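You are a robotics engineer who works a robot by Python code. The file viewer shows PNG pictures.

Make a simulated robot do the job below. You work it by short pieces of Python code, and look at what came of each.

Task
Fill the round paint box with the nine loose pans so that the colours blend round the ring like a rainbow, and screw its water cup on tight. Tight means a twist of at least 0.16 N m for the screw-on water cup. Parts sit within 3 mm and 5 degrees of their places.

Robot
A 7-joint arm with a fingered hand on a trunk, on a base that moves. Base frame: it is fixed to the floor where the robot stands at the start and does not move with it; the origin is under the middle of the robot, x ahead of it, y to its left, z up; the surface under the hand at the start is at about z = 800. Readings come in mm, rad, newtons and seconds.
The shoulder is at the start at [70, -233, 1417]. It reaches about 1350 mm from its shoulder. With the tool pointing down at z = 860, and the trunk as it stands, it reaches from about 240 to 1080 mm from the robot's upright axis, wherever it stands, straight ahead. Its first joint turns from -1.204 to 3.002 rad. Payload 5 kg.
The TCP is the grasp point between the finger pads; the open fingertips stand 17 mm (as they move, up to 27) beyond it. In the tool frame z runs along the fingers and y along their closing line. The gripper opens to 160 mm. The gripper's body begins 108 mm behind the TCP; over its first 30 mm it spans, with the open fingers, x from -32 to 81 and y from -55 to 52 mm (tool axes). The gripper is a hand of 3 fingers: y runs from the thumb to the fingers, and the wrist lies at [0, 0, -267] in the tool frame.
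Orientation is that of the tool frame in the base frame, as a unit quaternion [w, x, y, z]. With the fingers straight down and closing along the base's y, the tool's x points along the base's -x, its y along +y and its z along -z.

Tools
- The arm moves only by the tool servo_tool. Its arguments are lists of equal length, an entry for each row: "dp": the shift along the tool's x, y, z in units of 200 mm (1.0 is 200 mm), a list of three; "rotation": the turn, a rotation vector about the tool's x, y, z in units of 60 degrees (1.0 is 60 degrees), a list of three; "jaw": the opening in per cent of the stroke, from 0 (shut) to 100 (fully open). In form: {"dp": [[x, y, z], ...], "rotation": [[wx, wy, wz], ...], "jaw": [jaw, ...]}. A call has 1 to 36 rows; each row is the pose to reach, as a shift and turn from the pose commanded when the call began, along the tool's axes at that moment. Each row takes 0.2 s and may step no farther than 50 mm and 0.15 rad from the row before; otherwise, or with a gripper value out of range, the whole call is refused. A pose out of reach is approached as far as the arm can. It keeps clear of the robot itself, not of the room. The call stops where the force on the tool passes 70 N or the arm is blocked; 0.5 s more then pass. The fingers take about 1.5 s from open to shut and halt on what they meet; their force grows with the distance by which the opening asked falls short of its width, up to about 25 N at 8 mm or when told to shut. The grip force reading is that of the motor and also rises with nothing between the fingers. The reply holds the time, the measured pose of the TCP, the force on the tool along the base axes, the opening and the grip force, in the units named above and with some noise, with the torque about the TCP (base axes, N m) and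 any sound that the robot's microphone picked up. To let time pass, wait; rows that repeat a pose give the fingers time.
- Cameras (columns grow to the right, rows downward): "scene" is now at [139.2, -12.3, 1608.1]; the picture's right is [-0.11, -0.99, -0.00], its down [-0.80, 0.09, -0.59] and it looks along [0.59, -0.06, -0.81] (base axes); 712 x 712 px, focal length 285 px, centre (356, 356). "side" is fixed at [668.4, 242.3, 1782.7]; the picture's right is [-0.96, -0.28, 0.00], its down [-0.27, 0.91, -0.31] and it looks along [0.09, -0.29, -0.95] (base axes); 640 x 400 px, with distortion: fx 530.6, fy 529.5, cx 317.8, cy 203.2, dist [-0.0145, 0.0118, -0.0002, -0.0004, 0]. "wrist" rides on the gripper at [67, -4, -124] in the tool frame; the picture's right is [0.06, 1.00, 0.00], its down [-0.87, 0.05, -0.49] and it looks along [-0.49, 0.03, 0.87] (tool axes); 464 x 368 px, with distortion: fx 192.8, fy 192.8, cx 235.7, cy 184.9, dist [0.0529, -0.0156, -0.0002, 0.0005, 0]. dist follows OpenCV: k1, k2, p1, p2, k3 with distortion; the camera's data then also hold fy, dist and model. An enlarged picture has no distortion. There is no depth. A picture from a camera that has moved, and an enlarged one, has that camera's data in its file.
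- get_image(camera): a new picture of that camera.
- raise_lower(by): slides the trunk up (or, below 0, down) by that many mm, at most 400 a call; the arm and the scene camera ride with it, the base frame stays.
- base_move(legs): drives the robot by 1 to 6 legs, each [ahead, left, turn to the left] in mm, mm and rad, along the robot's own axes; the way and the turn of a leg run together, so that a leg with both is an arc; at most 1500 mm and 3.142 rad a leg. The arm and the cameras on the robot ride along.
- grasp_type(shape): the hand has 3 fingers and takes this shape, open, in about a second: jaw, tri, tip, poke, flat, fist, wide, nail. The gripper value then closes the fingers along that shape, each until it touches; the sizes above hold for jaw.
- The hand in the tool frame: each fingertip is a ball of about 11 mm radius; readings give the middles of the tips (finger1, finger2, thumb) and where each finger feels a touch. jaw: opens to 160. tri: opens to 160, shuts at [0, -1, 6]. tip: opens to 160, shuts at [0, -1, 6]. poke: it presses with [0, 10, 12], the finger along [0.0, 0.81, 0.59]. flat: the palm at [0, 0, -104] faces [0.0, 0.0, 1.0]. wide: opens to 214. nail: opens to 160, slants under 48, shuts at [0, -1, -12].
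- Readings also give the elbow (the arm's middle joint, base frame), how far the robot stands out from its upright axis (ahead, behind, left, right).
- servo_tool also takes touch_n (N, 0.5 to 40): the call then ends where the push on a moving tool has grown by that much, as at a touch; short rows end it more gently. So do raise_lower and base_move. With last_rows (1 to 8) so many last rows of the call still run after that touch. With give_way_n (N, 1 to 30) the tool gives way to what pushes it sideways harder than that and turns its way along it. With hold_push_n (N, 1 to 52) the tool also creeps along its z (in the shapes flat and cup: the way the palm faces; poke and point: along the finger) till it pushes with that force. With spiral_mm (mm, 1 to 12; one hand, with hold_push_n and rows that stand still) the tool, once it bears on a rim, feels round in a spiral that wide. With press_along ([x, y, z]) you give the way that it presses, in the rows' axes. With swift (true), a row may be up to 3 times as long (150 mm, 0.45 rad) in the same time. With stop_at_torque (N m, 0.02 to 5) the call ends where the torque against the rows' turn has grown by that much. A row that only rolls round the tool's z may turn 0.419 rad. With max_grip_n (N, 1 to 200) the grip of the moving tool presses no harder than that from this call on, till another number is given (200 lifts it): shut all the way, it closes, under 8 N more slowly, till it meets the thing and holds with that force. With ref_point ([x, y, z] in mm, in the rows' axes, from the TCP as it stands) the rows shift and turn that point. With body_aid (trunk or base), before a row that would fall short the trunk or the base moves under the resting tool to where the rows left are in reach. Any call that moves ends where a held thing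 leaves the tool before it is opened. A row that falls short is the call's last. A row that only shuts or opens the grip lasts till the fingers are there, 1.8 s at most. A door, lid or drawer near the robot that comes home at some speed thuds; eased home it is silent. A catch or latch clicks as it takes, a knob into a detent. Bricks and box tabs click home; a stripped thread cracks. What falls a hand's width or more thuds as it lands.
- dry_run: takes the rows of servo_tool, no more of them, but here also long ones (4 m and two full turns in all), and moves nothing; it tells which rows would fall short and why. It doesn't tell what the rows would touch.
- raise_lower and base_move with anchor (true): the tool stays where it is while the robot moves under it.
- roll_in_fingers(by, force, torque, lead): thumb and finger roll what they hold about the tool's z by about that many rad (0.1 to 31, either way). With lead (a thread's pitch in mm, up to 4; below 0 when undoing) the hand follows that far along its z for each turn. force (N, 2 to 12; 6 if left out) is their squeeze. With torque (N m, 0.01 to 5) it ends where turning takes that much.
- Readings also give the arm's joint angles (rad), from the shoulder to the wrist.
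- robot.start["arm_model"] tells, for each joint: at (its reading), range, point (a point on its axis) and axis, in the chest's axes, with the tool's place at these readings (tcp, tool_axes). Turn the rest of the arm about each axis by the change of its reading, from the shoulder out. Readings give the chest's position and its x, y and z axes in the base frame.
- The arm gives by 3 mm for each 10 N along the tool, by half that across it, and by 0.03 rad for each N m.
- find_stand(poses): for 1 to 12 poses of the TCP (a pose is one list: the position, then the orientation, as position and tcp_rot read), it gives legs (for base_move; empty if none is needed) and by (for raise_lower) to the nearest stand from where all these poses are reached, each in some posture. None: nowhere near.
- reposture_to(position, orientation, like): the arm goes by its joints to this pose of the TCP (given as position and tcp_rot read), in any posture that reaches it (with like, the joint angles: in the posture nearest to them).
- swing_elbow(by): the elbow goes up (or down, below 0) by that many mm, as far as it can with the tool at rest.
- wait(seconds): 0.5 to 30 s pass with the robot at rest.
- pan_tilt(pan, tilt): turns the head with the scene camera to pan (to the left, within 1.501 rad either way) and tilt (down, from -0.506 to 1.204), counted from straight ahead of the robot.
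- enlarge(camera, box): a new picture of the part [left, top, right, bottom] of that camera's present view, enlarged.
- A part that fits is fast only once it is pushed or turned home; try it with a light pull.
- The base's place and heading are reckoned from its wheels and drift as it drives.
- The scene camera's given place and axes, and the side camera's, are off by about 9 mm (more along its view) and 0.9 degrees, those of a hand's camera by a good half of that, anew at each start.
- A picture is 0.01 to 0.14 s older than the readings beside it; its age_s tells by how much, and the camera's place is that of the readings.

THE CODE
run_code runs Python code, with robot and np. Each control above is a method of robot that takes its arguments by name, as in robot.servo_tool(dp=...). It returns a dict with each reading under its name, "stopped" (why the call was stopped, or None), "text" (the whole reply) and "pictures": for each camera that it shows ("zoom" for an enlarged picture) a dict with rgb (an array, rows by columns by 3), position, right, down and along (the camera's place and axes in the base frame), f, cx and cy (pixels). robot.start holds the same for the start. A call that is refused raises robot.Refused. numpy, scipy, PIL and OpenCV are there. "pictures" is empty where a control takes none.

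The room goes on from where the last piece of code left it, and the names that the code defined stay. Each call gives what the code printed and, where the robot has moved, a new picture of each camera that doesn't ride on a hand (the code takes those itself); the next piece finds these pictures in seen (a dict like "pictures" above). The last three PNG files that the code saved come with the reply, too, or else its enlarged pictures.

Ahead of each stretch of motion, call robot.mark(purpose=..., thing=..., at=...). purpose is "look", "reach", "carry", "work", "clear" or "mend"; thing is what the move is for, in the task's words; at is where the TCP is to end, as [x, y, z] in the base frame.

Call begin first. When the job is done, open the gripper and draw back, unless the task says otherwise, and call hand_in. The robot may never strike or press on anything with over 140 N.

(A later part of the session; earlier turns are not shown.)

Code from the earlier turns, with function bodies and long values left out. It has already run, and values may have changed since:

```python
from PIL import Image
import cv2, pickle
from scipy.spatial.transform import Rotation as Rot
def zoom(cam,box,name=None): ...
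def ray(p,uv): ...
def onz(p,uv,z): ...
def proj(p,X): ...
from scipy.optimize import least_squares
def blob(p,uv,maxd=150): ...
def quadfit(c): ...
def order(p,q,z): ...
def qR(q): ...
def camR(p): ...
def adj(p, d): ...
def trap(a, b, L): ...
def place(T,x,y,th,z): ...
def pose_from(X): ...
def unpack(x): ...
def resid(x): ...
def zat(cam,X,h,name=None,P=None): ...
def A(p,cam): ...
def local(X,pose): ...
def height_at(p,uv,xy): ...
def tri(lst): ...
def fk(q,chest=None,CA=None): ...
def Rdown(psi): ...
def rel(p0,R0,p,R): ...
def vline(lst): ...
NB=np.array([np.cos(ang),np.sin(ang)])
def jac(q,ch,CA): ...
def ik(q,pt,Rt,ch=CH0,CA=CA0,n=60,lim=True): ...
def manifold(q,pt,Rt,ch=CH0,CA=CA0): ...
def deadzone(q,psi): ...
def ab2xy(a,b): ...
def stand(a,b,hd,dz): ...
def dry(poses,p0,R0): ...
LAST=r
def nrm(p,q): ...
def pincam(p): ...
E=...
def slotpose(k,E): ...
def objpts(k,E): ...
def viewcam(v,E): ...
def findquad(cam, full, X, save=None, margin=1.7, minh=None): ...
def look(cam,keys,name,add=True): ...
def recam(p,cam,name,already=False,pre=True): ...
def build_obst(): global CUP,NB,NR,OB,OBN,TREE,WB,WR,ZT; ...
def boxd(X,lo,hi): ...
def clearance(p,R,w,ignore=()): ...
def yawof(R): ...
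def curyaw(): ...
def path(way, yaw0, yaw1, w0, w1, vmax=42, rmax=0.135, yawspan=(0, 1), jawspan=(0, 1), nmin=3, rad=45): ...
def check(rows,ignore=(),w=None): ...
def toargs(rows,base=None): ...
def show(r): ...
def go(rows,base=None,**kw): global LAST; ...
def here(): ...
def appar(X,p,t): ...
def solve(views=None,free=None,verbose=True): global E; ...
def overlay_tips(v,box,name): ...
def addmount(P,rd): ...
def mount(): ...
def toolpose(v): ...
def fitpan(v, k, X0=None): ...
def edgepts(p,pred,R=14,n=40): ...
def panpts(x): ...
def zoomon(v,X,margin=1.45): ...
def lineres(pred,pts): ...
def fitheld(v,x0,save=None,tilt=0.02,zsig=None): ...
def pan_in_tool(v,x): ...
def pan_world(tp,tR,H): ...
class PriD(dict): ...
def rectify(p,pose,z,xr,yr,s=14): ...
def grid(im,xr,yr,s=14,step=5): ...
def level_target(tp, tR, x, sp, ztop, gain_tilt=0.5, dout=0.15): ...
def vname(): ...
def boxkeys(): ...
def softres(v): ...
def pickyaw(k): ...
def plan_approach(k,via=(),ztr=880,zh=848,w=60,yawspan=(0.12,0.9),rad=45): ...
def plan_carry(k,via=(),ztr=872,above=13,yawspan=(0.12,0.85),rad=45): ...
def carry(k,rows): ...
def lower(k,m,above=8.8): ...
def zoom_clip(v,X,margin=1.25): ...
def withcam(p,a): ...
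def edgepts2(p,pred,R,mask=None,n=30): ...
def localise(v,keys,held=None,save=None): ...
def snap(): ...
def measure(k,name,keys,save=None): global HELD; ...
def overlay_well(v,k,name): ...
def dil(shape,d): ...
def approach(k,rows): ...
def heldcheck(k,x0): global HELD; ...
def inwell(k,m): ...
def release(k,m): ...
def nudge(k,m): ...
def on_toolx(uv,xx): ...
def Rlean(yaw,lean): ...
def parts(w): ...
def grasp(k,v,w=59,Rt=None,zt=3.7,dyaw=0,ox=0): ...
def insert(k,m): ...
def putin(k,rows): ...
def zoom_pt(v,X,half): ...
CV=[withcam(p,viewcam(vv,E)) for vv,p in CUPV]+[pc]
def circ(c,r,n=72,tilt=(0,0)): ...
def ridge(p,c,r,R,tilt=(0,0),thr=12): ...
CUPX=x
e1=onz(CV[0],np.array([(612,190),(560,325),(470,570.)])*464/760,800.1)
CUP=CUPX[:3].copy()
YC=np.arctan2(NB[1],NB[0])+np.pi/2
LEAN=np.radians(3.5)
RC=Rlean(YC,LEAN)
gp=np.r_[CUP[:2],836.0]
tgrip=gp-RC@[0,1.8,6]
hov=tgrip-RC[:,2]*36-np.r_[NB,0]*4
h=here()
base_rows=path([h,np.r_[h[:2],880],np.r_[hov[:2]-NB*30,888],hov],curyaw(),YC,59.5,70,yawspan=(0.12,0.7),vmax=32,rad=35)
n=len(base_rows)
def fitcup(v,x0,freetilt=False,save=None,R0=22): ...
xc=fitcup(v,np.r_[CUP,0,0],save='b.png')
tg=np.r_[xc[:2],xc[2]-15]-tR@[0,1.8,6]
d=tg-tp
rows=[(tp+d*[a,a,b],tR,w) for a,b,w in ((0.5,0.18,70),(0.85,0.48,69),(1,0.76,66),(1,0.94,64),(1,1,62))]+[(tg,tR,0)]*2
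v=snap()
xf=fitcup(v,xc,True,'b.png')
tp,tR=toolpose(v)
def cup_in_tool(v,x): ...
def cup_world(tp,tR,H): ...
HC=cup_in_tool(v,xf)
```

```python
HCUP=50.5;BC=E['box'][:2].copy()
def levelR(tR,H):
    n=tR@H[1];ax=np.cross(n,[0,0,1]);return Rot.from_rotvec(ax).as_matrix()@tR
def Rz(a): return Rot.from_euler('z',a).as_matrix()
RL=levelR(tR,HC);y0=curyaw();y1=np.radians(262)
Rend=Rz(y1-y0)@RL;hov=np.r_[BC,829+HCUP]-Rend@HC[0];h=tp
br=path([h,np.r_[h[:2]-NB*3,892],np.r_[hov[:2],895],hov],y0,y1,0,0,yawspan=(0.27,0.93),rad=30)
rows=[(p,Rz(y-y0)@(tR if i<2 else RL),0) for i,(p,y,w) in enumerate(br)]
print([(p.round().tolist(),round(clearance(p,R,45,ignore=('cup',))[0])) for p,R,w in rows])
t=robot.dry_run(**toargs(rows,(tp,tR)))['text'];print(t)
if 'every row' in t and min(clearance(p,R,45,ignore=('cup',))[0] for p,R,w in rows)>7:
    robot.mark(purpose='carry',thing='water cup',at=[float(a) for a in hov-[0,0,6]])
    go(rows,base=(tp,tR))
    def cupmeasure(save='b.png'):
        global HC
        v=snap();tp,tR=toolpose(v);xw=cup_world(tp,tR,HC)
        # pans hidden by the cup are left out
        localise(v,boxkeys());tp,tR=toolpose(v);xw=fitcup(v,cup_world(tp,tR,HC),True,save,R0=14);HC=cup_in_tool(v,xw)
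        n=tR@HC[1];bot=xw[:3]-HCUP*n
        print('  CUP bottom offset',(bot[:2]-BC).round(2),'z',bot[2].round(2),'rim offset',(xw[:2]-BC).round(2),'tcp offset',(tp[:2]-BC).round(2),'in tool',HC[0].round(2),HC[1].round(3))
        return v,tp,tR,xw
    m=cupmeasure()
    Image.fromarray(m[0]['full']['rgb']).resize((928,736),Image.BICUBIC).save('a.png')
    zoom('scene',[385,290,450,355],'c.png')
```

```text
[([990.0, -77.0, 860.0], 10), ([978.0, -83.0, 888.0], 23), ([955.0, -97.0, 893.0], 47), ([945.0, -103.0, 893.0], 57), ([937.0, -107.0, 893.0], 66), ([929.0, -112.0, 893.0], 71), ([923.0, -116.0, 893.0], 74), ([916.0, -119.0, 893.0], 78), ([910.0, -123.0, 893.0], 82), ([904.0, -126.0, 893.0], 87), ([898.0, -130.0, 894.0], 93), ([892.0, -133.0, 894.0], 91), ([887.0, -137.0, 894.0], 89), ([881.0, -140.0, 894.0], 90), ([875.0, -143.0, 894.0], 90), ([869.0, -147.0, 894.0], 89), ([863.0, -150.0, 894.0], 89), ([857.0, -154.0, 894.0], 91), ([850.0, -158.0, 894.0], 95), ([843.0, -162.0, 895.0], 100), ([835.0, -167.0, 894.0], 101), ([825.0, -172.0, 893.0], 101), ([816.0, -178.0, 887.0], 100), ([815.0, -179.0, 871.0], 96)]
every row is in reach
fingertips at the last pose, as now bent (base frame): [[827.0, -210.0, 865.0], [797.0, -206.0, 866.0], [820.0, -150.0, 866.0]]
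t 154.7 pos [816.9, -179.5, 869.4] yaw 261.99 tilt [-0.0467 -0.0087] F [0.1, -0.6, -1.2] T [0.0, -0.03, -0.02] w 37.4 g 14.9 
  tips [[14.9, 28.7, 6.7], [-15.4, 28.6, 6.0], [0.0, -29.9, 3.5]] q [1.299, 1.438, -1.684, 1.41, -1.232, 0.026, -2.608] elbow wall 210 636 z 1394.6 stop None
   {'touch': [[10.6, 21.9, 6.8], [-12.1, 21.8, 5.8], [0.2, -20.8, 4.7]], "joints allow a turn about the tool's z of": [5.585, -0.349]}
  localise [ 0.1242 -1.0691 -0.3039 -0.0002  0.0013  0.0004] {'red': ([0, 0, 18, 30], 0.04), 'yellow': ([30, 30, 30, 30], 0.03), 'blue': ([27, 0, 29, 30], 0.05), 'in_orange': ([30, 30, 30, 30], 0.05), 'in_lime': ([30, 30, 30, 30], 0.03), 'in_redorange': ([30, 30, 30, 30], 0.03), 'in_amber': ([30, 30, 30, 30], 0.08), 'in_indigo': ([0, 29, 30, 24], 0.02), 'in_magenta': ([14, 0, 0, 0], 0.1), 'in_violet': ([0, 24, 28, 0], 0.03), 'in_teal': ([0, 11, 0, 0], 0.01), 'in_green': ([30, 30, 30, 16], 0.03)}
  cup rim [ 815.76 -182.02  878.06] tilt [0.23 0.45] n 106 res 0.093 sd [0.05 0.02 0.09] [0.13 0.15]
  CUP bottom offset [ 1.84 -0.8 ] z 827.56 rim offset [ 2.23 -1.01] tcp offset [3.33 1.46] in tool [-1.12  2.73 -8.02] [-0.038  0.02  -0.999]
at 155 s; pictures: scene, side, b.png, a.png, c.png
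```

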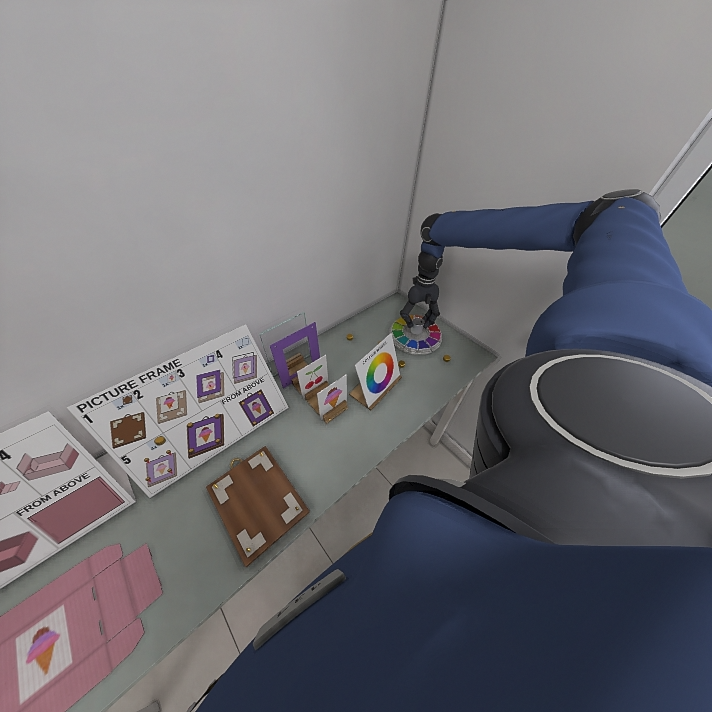

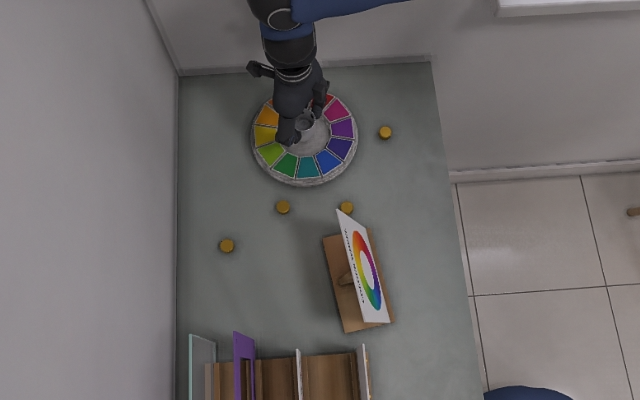

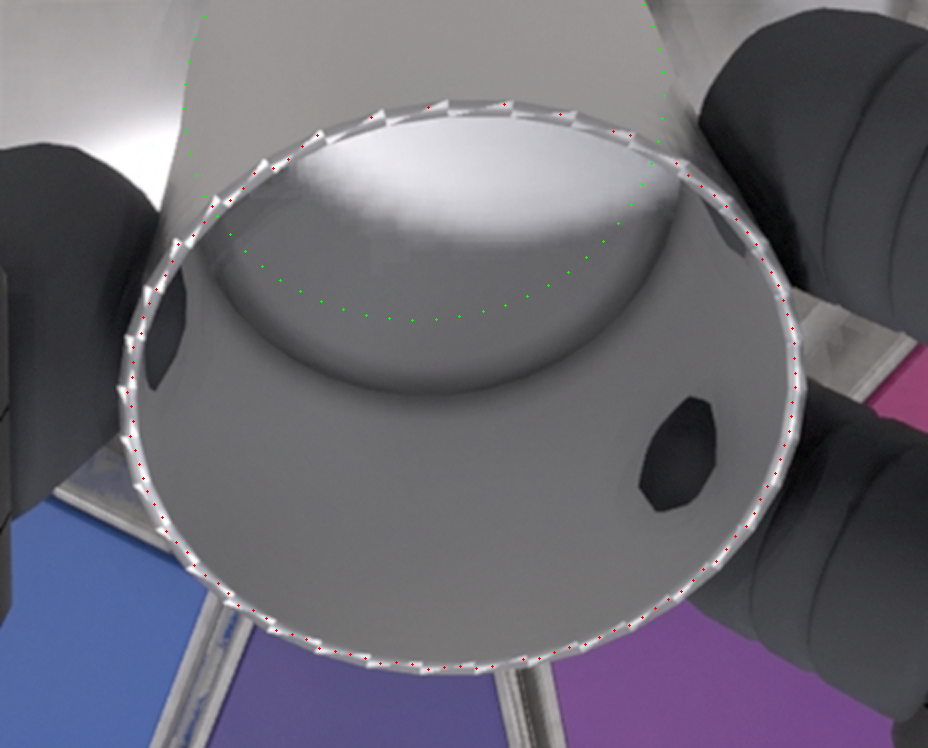

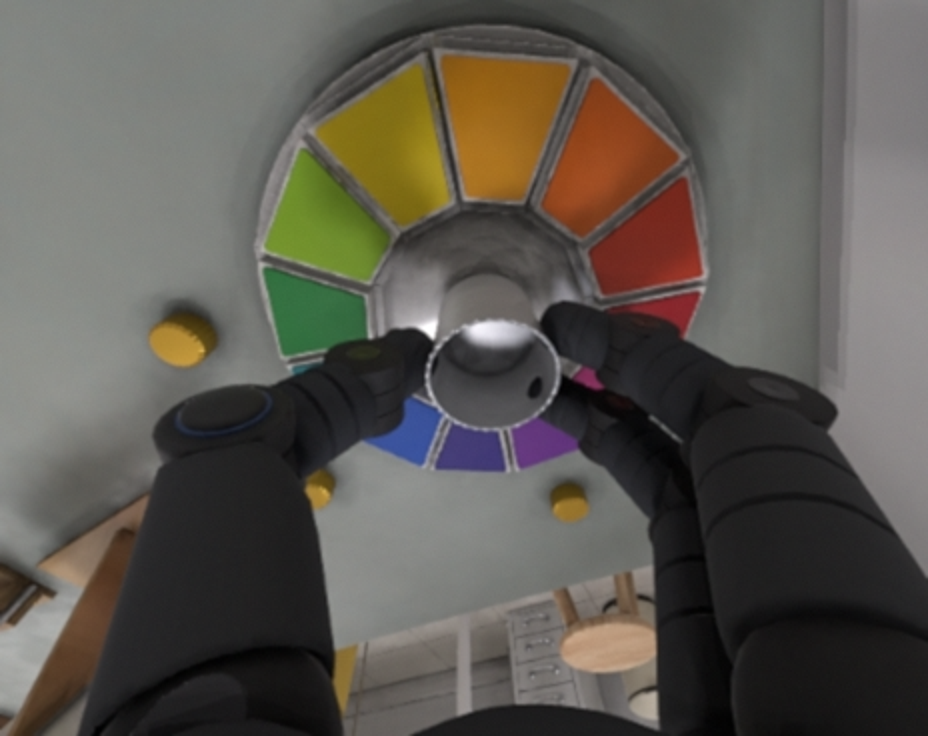

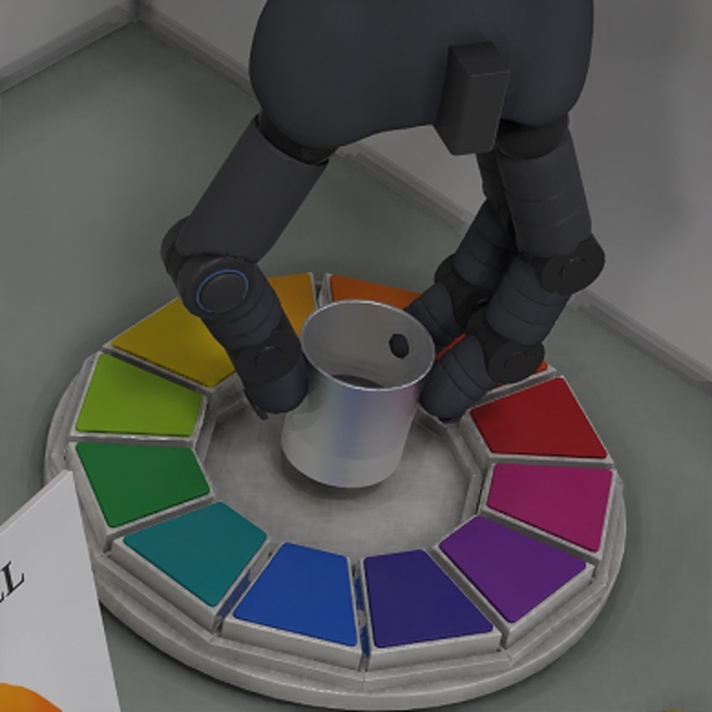

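```python
v,tp,tR,xw=m;n=tR@HC[1];bot=xw[:3]-HCUP*n
dxy=BC-(bot[:2]+0.2*(xw[:2]-bot[:2]));print(dxy)
rows=[(tp+np.r_[dxy*a,-dz],tR,0) for a,dz in ((0.7,0.4),(1,1.2),(1,2.2),(1,3.4),(1,4.6),(1,5.8),(1,7),(1,8.5),(1,10),(1,11.5),(1,13),(1,14.5))]
go(rows,base=(tp,tR),touch_n=3);m=cupmeasure()
zoom('scene',[395,305,440,350],'c.png');
```

```text
[-1.91500134  0.84084466]
t 157.6 pos [814.0, -178.8, 858.4] yaw 261.87 tilt [-0.0467 -0.0087] F [-1.1, 0.5, 0.5] T [-0.04, 0.01, -0.01] w 37.3 g 15.7 
  tips [[14.9, 28.7, 6.7], [-15.4, 28.6, 6.0], [0.0, -29.9, 3.5]] q [1.279, 1.433, -1.688, 1.405, -1.21, 0.028, -2.606] elbow wall 207 633 z 1393.3 stop stopped in row 12: the force on the tool changed by as much as was asked; the commanded pose now lies on the row's line, as far along as the tool got
   {'touch': [[10.9, 21.9, 5.9], [-11.1, 22.1, 6.1], [0.3, -20.9, 5.2]], "joints allow a turn about the tool's z of": [5.585, -0.349], 'stopped in row 12': "the force on the tool changed by as much as was asked; the commanded pose now lies on the row's line, as far along as the tool got"}
  localise [0.4333 0.8641 1.1982 0.0012 0.0017 0.0007] {'red': ([0, 0, 18, 27], 0.02), 'yellow': ([30, 30, 30, 30], 0.03), 'blue': ([28, 0, 30, 30], 0.05), 'in_orange': ([30, 30, 30, 30], 0.04), 'in_lime': ([30, 30, 30, 30], 0.03), 'in_redorange': ([30, 30, 30, 30], 0.02), 'in_amber': ([30, 30, 30, 30], 0.06), 'in_indigo': ([0, 30, 30, 30], 0.04), 'in_magenta': ([11, 0, 0, 0], 0.1), 'in_violet': ([0, 30, 29, 0], 0.02), 'in_green': ([26, 30, 30, 17], 0.02)}
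  cup rim [ 813.61 -181.02  866.73] tilt [0.1  0.83] n 104 res 0.084 sd [0.05 0.02 0.09] [0.13 0.15]
  CUP bottom offset [-0.65  0.08] z 816.23 rim offset [ 0.08 -0.01] tcp offset [1.19 2.44] in tool [-1.12  2.72 -8.06] [-0.031  0.017 -0.999]
at 158 s; pictures: scene, side, b.png, c.png
```

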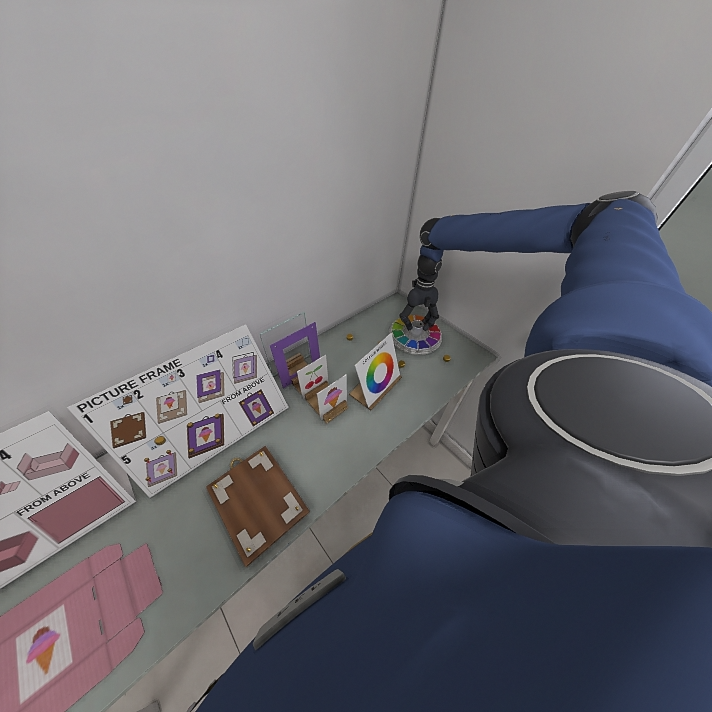

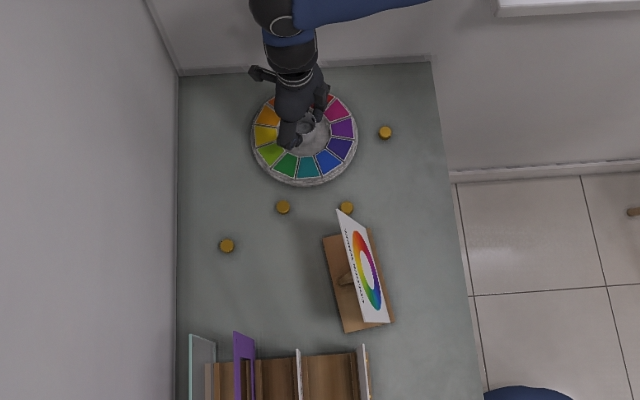

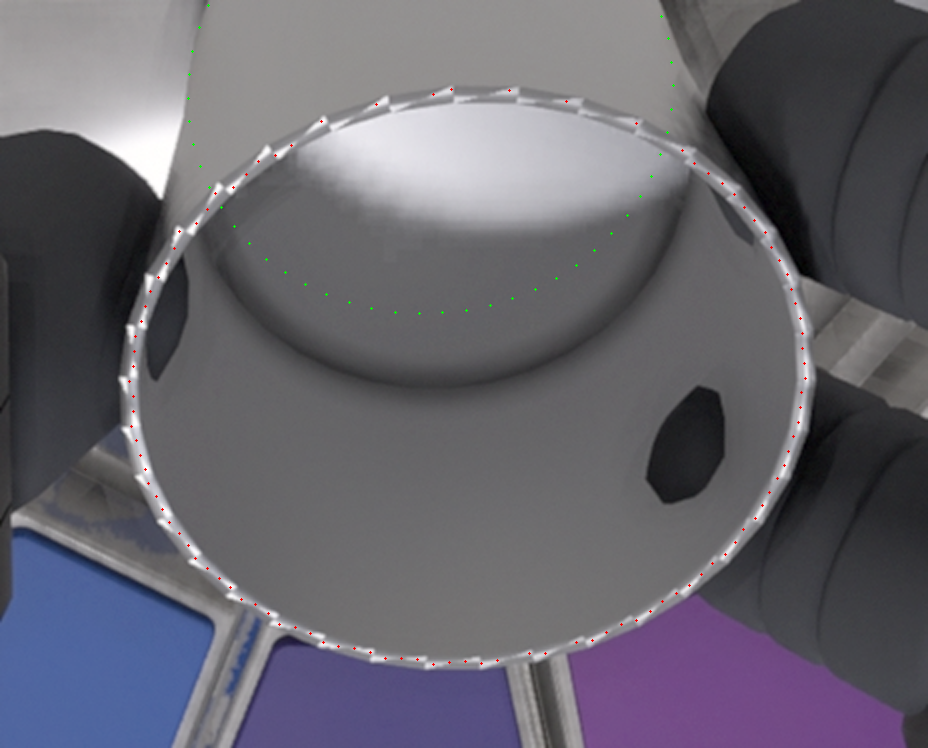

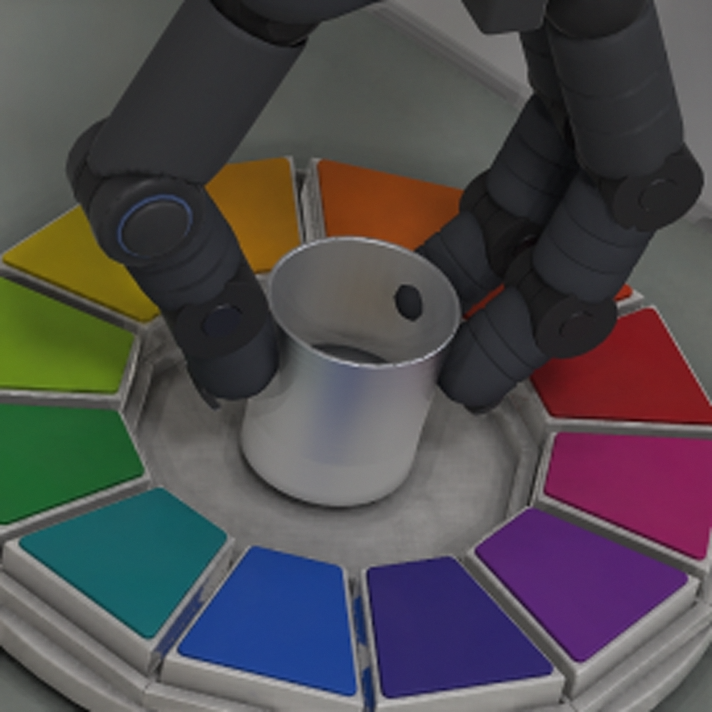

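```python
v,tp,tR,xw=m;RIM0=xw[2];c=np.r_[xw[:2],0]
robot.mark(purpose='work',thing='water cup',at=[float(a) for a in tp])
angs=np.cumsum([0.07]+[0.147]*34+[0.08])
rows=[(c+Rz(-a)@(tp-c),Rz(-a)@tR,0) for a in angs]
print(robot.dry_run(**toargs(rows,(tp,tR)))['text'])
ya=curyaw()
go(rows,base=(tp,tR),hold_push_n=3,press_along=[float(a) for a in tR.T@[0,0,-1]],stop_at_torque=0.12,max_grip_n=12)
print(LAST['text'])
m=cupmeasure();print('turned',np.degrees(ya-curyaw()),'sank',RIM0-m[3][2])
```

```text
every row is in reach
fingertips at the last pose, as now bent (base frame): [[844.0, -182.0, 853.0], [828.0, -208.0, 854.0], [786.0, -163.0, 854.0]]
t 165.2 pos [810.4, -179.1, 857.4] yaw -32.84 tilt [-0.0115 -0.0541] F [3.7, -1.8, 1.5] T [0.02, 0.0, 0.01] w 37.3 g 12.1 
  tips [[14.9, 28.7, 6.7], [-15.4, 28.6, 6.0], [0.4, -30.5, 4.9]] q [0.929, 1.443, -1.283, 1.447, -1.243, -0.084, 2.548] elbow wall 206 646 z 1377.0 stop None
   {'touch': [[10.6, 22.5, 5.8], [-11.7, 22.5, 5.6], [0.1, -20.5, 4.5]], "joints allow a turn about the tool's z of": [0.349, -5.585]}
clock: 165.2
position: [810.4, -179.1, 857.4]
tcp_rot: [0.021, 0.878, 0.478, -0.018]
force: [3.7, -1.8, 1.5]
torque: [0.02, 0.0, 0.01]
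gripper_width: 37.3
grip_force: 12.1
shape: jaw
fingertips: [[14.9, 28.7, 6.7], [-15.4, 28.6, 6.0], [0.4, -30.5, 4.9]]
touch: [[10.6, 22.5, 5.8], [-11.7, 22.5, 5.6], [0.1, -20.5, 4.5]]
joint angles: [0.929, 1.443, -1.283, 1.447, -1.243, -0.084, 2.548]
elbow: [437.0, -285.2, 1377.0]
joints allow a turn about the tool's z of: [0.349, -5.585]
trunk travel left (down, up): [-820.0, 120.0]
robot x, y, heading: [-34.2, 365.6, 0.412]
stands out: [634.0, 280.0, 280.0, 918.0]
chest position: [-24.5, 359.2, 1430.7]
chest axes: [[0.9146, 0.4043, -0.0028], [-0.4042, 0.9146, 0.007], [0.0054, -0.0053, 1.0]]
head pan, tilt: [-0.75, 0.848]
  localise [ 0.0587  0.0707 -1.4368  0.0002 -0.0006 -0.0014] {'red': ([0, 30, 30, 24], 0.03), 'yellow': ([30, 30, 30, 30], 0.06), 'blue': ([30, 30, 30, 25], 0.05), 'in_orange': ([0, 0, 11, 13], 0.06), 'in_lime': ([30, 30, 30, 30], 0.03), 'in_amber': ([30, 30, 30, 30], 0.03), 'in_indigo': ([0, 17, 6, 0], 0.04), 'in_magenta': ([10, 30, 30, 30], 0.05), 'in_violet': ([26, 0, 25, 30], 0.07), 'in_teal': ([30, 30, 30, 30], 0.06), 'in_green': ([30, 30, 30, 30], 0.02)}
  cup rim [ 813.49 -180.84  865.94] tilt [-0.17  0.34] n 115 res 0.088 sd [0.03 0.06 0.1 ] [0.13 0.12]
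  CUP bottom offset [-0.34  0.02] z 815.44 rim offset [-0.03  0.17] tcp offset [-1.8   2.22] in tool [-1.19  2.75 -8.5 ] [-0.044  0.021 -0.999]
turned 294.71435999099884 sank 0.7855235031456687
at 165 s; pictures: scene, side, b.png
```

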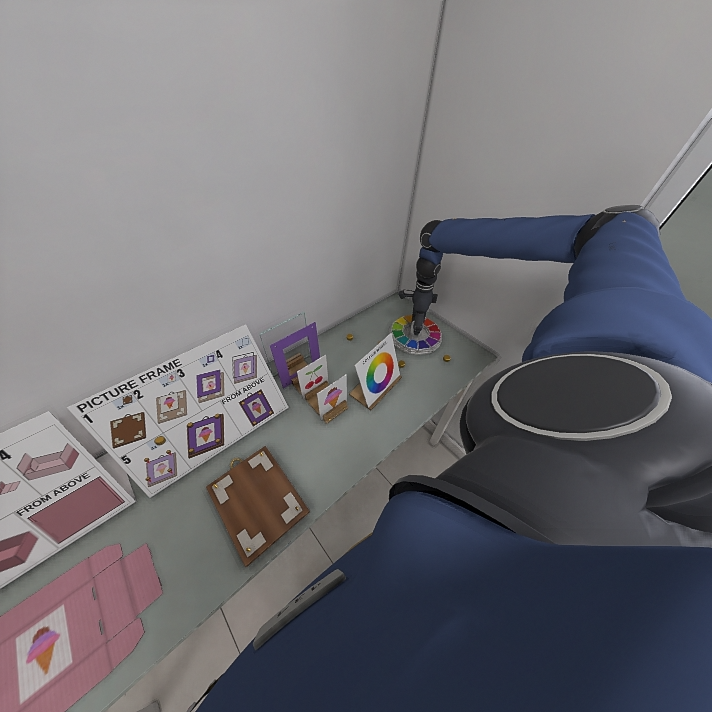

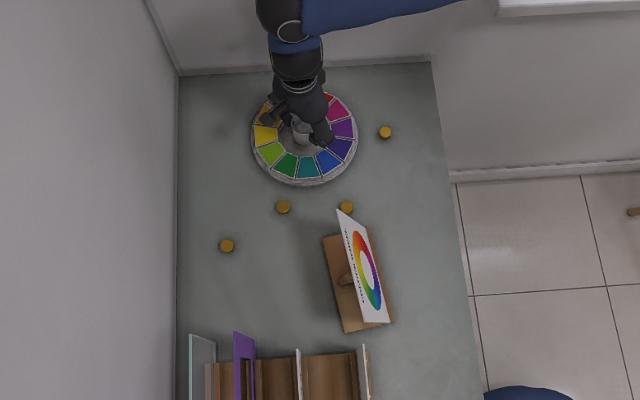

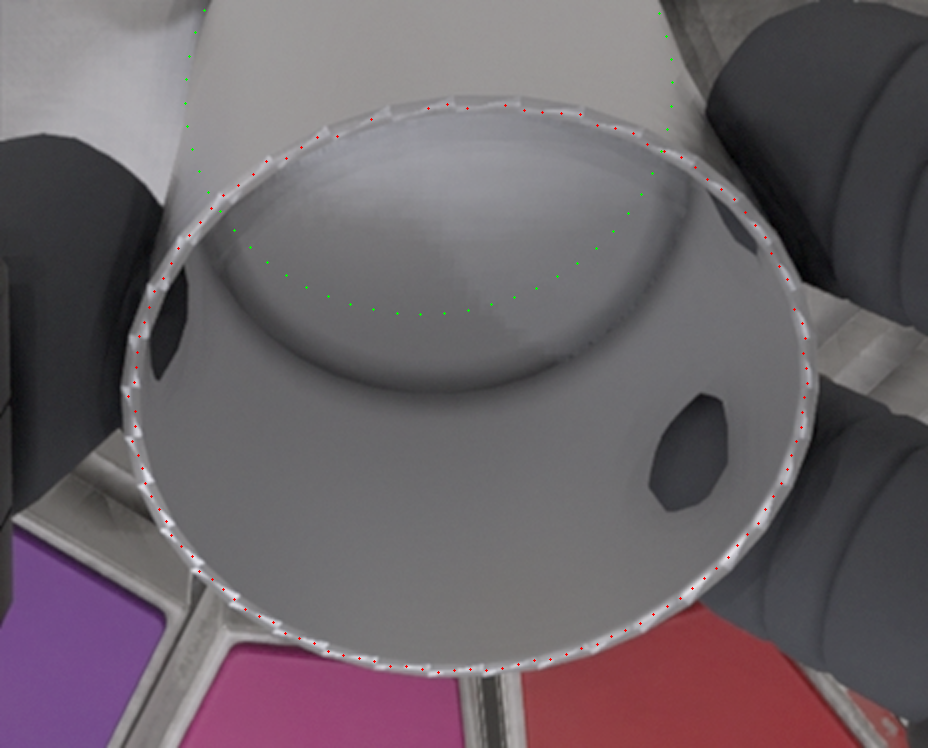

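```python
def rewind(m,yaw_to,grip=10,w=60):
    v,tp,tR,xw=m;y0=curyaw();tg=np.r_[(xw[:2]+BC)/2,xw[2]-8.5]
    Rl=Rdown(y0);dR=Rot.from_matrix(Rl@tR.T).as_rotvec()
    g=1.0 if np.linalg.norm(dR)>0.02 else 0.5
    Rl=Rot.from_rotvec(g*dR).as_matrix()@tR;Rm=Rot.from_rotvec(0.5*g*dR).as_matrix()@tR
    roll=lambda a:Rl@Rot.from_euler('z',-a).as_matrix()
    rows=[(tp,tR,w),((tp+tg)/2,Rm,w),(tg,roll(0.12),w)]
    tot=yaw_to-y0-0.12;n=int(np.ceil((tot-0.45)/0.41));steps=np.r_[0.27,np.full(n,(tot-0.45)/n),0.18]
    rows+=[(tg,roll(0.12+a),w) for a in np.cumsum(steps)]
    rows+=[(tg,rows[-1][1],0)]*2
    go(rows,base=(tp,tR),max_grip_n=grip)
    return cupmeasure()
m=rewind(m,np.radians(266))
```

```text
t 172.0 pos [813.7, -180.3, 854.4] yaw 265.99 tilt [0.0021 0.0039] F [0.5, 1.2, -0.1] T [0.01, 0.0, 0.0] w 38.3 g 10.2 
  tips [[15.0, 27.7, 5.7], [-14.9, 28.6, 5.5], [-0.3, -31.9, 5.5]] q [1.066, 1.464, -1.457, 1.443, -1.171, -0.007, -2.681] elbow wall 205 654 z 1388.3 stop None
   {'mean force': [0.12, 1.49, -0.2], 'touch': [[10.3, 21.2, 5.9], [-10.6, 20.6, 5.9], [1.3, -22.3, 4.8]], "joints allow a turn about the tool's z of": [5.585, -0.175]}
  localise [-0.5081 -0.0165 -1.3628  0.0011  0.0015  0.0011] {'red': ([0, 0, 11, 14], 0.01), 'yellow': ([30, 30, 30, 30], 0.03), 'blue': ([27, 0, 29, 30], 0.03), 'in_orange': ([30, 30, 30, 30], 0.03), 'in_lime': ([30, 30, 30, 30], 0.03), 'in_redorange': ([30, 25, 30, 30], 0.02), 'in_amber': ([30, 30, 30, 30], 0.04), 'in_indigo': ([29, 30, 30, 30], 0.05), 'in_violet': ([29, 30, 30, 29], 0.03), 'in_teal': ([0, 15, 0, 0], 0.01), 'in_green': ([29, 30, 30, 19], 0.01)}
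  cup rim [ 813.64 -181.02  865.74] tilt [0.05 1.03] n 103 res 0.093 sd [0.05 0.02 0.09] [0.16 0.18]
  CUP bottom offset [-0.8   0.04] z 815.25 rim offset [ 0.11 -0.01] tcp offset [0.51 0.97] in tool [-0.31  0.98 -9.55] [ 0.02  -0.003 -1.   ]
at 172 s; pictures: scene, side, b.png
```

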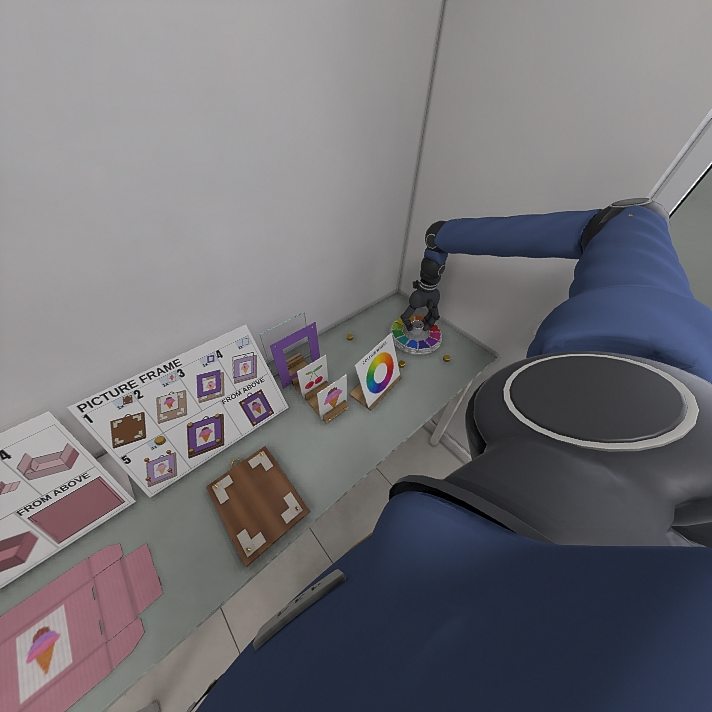

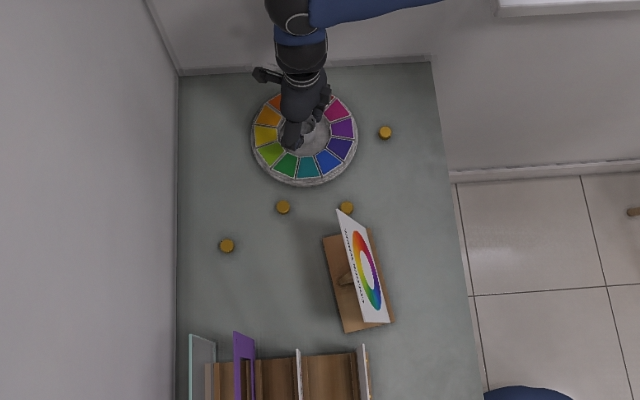

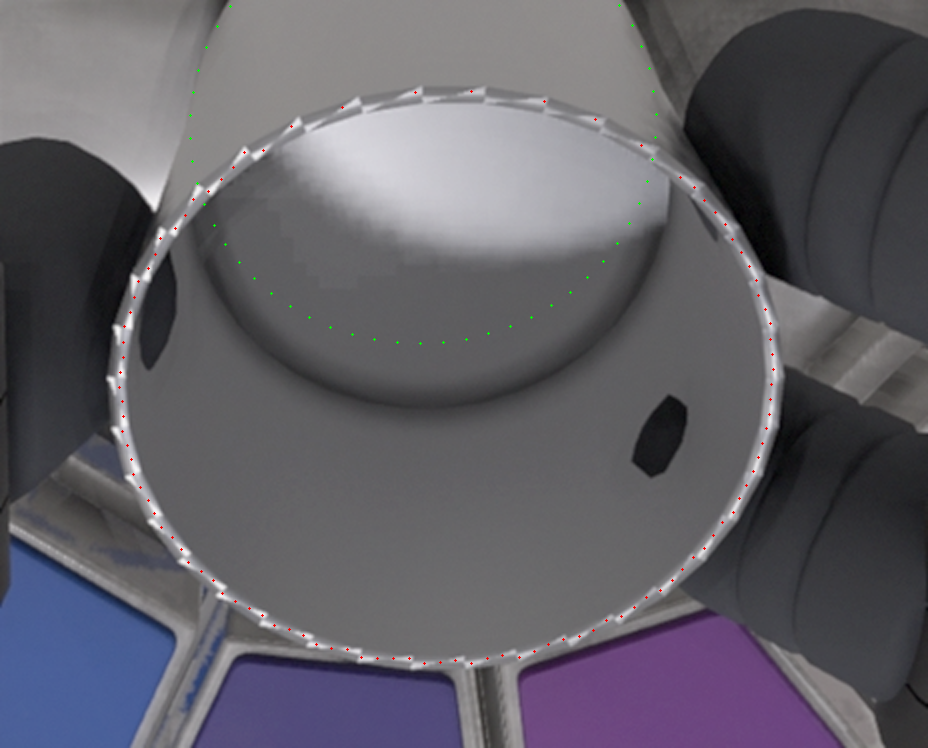

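```python
def stroke(m,total,step,stop,push=3,grip=None):
    global LAST
    v,tp,tR,xw=m;ya=curyaw();z0_=xw[2]
    n=int(np.ceil(total/step));st_=np.ones(n+1);st_[0]=st_[-1]=0.5;angs=np.cumsum(st_)/st_.sum()*total
    ref=[float(HC[0][0]),float(HC[0][1]),0.0]
    kw=dict(stop_at_torque=stop,ref_point=ref)
    if push: kw['hold_push_n']=push
    if grip: kw['max_grip_n']=grip
    LAST=robot.servo_tool(dp=[[0,0,0]]*len(angs),rotation=[[0,0,float(a/(np.pi/3))] for a in angs],jaw=[0]*len(angs),**kw);show(LAST)
    m=cupmeasure();print('turned',round(np.degrees(ya-curyaw()),1),'sank',round(z0_-m[3][2],2),'rim',round(m[3][2],2));return m
m=stroke(m,np.radians(310),0.3,0.1)
```

```text
t 177.1 pos [812.7, -179.5, 854.9] yaw -44.1 tilt [0.0032 0.0079] F [1.9, 1.4, 2.4] T [0.04, -0.03, 0.03] w 37.4 g 10.0 
  tips [[15.0, 27.7, 5.7], [-14.9, 28.6, 5.5], [0.4, -31.1, 4.8]] q [0.724, 1.452, -1.066, 1.433, -1.216, -0.044, 2.705] elbow wall 204 664 z 1370.0 stop None
   {'touch': [[11.6, 20.6, 5.9], [-10.7, 20.8, 6.0], [0.7, -22.9, 4.9]], "joints allow a turn about the tool's z of": [0.349, -5.585]}
  localise [ 1.097  -0.0296 -0.4771  0.0006  0.0012 -0.0024] {'red': ([15, 30, 25, 0], 0.03), 'yellow': ([30, 30, 30, 30], 0.04), 'blue': ([12, 30, 30, 0], 0.08), 'in_orange': ([0, 0, 25, 30], 0.02), 'in_lime': ([30, 30, 30, 30], 0.03), 'in_redorange': ([8, 0, 0, 0], 0.03), 'in_amber': ([30, 30, 30, 30], 0.04), 'in_indigo': ([0, 0, 0, 13], 0.08), 'in_magenta': ([30, 30, 30, 30], 0.03), 'in_violet': ([30, 30, 30, 30], 0.05), 'in_teal': ([30, 30, 30, 30], 0.04), 'in_green': ([30, 30, 30, 30], 0.02)}
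  cup rim [ 813.52 -180.93  864.71] tilt [-0.44  0.64] n 109 res 0.079 sd [0.03 0.04 0.1 ] [0.15 0.14]
  CUP bottom offset [-0.57 -0.3 ] z 814.22 rim offset [-0.01  0.08] tcp offset [-0.88  1.29] in tool [ -0.19   1.44 -10.07] [ 0.02   0.001 -1.   ]
turned 310.1 sank 1.03 rim 864.71
at 177 s; pictures: scene, side, b.png
```

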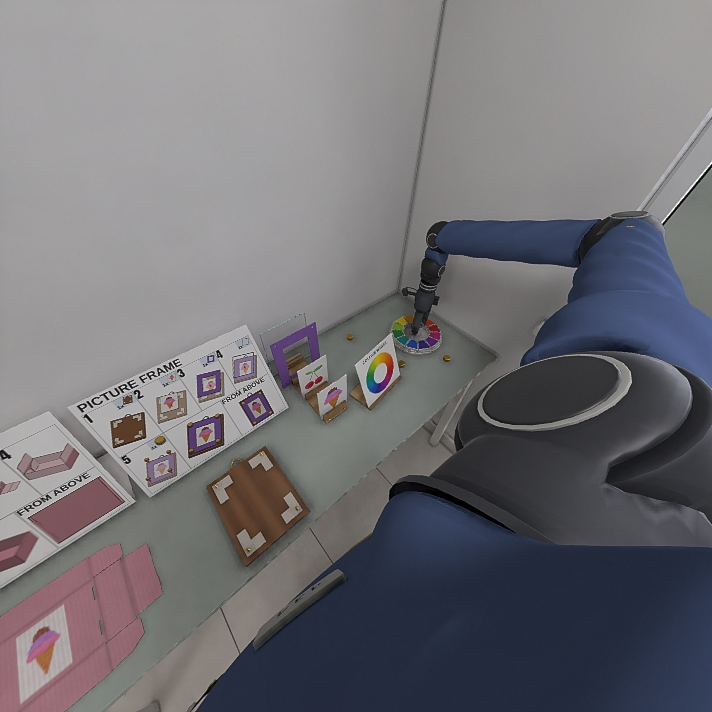

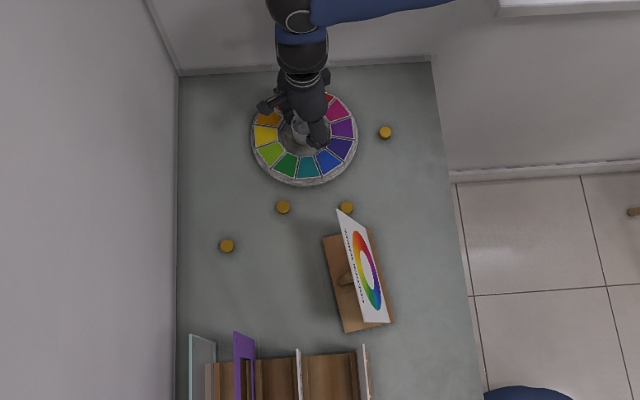

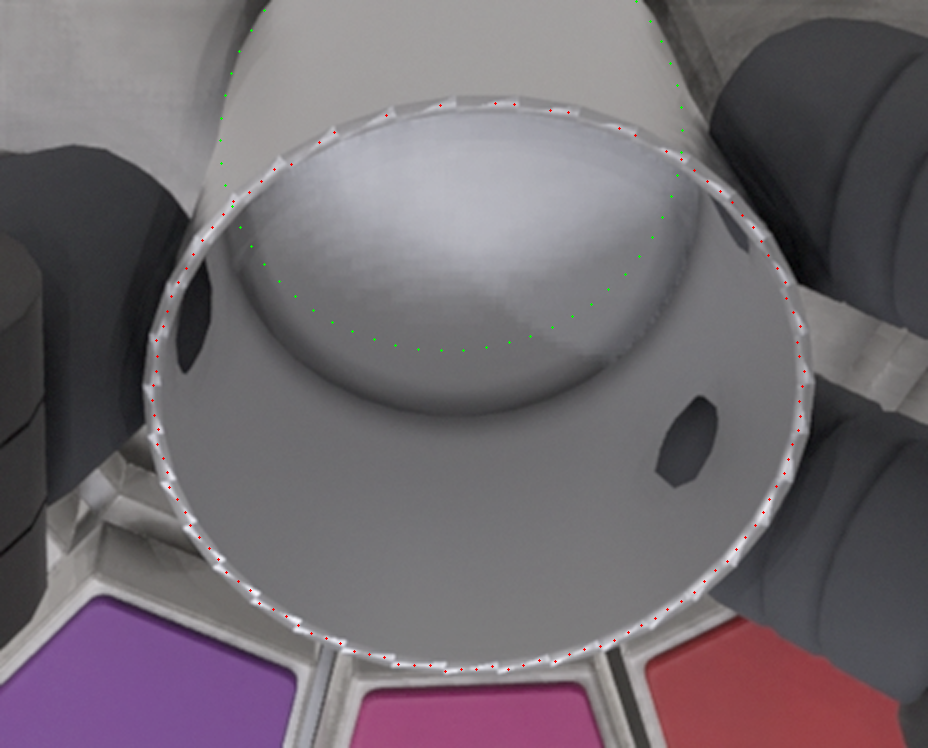

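```python
m=rewind(m,np.radians(266),grip=9)
m=stroke(m,np.radians(310),0.2,0.09)
print(LAST['text'])
```

```text
t 183.6 pos [812.2, -182.2, 855.0] yaw 266.22 tilt [0.0001 0.004 ] F [-0.1, -1.3, -0.2] T [0.02, -0.01, -0.01] w 38.6 g 5.0 
  tips [[15.4, 26.9, 5.2], [-14.8, 26.6, 7.2], [0.7, -34.1, 4.3]] q [0.902, 1.457, -1.274, 1.433, -1.194, -0.023, -2.7] elbow wall 202 657 z 1378.0 stop None
   {'mean force': [0.02, -0.98, 0.08], 'touch': [[12.4, 18.8, 5.6], [-10.6, 19.8, 6.2], [-1.1, -24.1, 5.3]], "joints allow a turn about the tool's z of": [5.76, -0.175]}
  localise [-1.1955 -0.3102 -0.7315  0.0014  0.0011 -0.0009] {'red': ([0, 0, 11, 14], 0.01), 'yellow': ([30, 30, 30, 30], 0.03), 'blue': ([28, 0, 30, 30], 0.02), 'in_orange': ([30, 30, 30, 30], 0.03), 'in_lime': ([30, 30, 30, 30], 0.03), 'in_redorange': ([30, 26, 30, 30], 0.03), 'in_amber': ([30, 30, 30, 30], 0.04), 'in_indigo': ([28, 30, 30, 30], 0.04), 'in_violet': ([28, 30, 30, 29], 0.03), 'in_teal': ([0, 14, 0, 0], 0.01), 'in_green': ([30, 30, 30, 19], 0.02)}
  cup rim [ 813.6  -181.03  864.66] tilt [0.1  0.95] n 105 res 0.094 sd [0.05 0.02 0.1 ] [0.17 0.18]
  CUP bottom offset [-0.77  0.08] z 814.16 rim offset [ 0.07 -0.02] tcp offset [-0.26 -0.47] in tool [ 0.29 -0.5  -8.92] [ 0.016 -0.002 -1.   ]
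t 190.0 pos [813.8, -182.1, 852.8] yaw -44.1 tilt [ 0.0008 -0.0018] F [-0.3, 0.0, 3.9] T [0.05, -0.01, 0.02] w 38.5 g 9.1 
  tips [[15.4, 26.9, 5.2], [-14.3, 26.3, 5.8], [-0.4, -33.1, 3.6]] q [0.579, 1.431, -0.888, 1.417, -1.25, -0.077, 2.686] elbow wall 203 665 z 1354.7 stop None
   {'touch': [[12.4, 18.6, 6.1], [-9.5, 18.8, 5.8], [-1.0, -23.6, 4.2]], "joints allow a turn about the tool's z of": [0.349, -5.585]}
  localise [-0.9985  0.5927 -0.1766 -0.      0.0013  0.0008] {'red': ([15, 30, 25, 0], 0.02), 'yellow': ([30, 30, 30, 30], 0.04), 'blue': ([12, 30, 30, 0], 0.07), 'in_orange': ([0, 0, 25, 30], 0.03), 'in_lime': ([30, 30, 30, 30], 0.03), 'in_redorange': ([8, 0, 0, 0], 0.06), 'in_amber': ([30, 30, 30, 30], 0.04), 'in_indigo': ([0, 0, 0, 13], 0.1), 'in_magenta': ([30, 30, 30, 30], 0.05), 'in_violet': ([30, 30, 30, 30], 0.06), 'in_teal': ([30, 30, 30, 30], 0.05), 'in_green': ([30, 30, 30, 30], 0.02)}
  cup rim [ 813.54 -180.94  863.63] tilt [-0.4   0.66] n 109 res 0.071 sd [0.03 0.04 0.09] [0.13 0.13]
  CUP bottom offset [-0.57 -0.27] z 813.13 rim offset [0.01 0.08] tcp offset [ 0.2  -0.18] in tool [  0.06  -0.3  -10.29] [ 0.013  0.005 -1.   ]
turned 310.3 sank 1.03 rim 863.63
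clock: 190.0
position: [813.8, -182.1, 852.8]
tcp_rot: [0.001, 0.921, 0.39, 0.0]
force: [-0.3, 0.0, 3.9]
torque: [0.05, -0.01, 0.02]
gripper_width: 38.5
grip_force: 9.1
shape: jaw
fingertips: [[15.4, 26.9, 5.2], [-14.3, 26.3, 5.8], [-0.4, -33.1, 3.6]]
touch: [[12.4, 18.6, 6.1], [-9.5, 18.8, 5.8], [-1.0, -23.6, 4.2]]
joint angles: [0.579, 1.431, -0.888, 1.417, -1.25, -0.077, 2.686]
elbow: [419.8, -295.2, 1354.7]
joints allow a turn about the tool's z of: [0.349, -5.585]
trunk travel left (down, up): [-820.0, 120.0]
robot x, y, heading: [-34.2, 365.6, 0.412]
stands out: [637.0, 280.0, 280.0, 923.0]
chest position: [-25.1, 360.1, 1432.2]
chest axes: [[0.9147, 0.4042, -0.0023], [-0.4042, 0.9147, 0.0066], [0.0048, -0.0051, 1.0]]
head pan, tilt: [-0.75, 0.848]
at 190 s; pictures: scene, side, b.png
```

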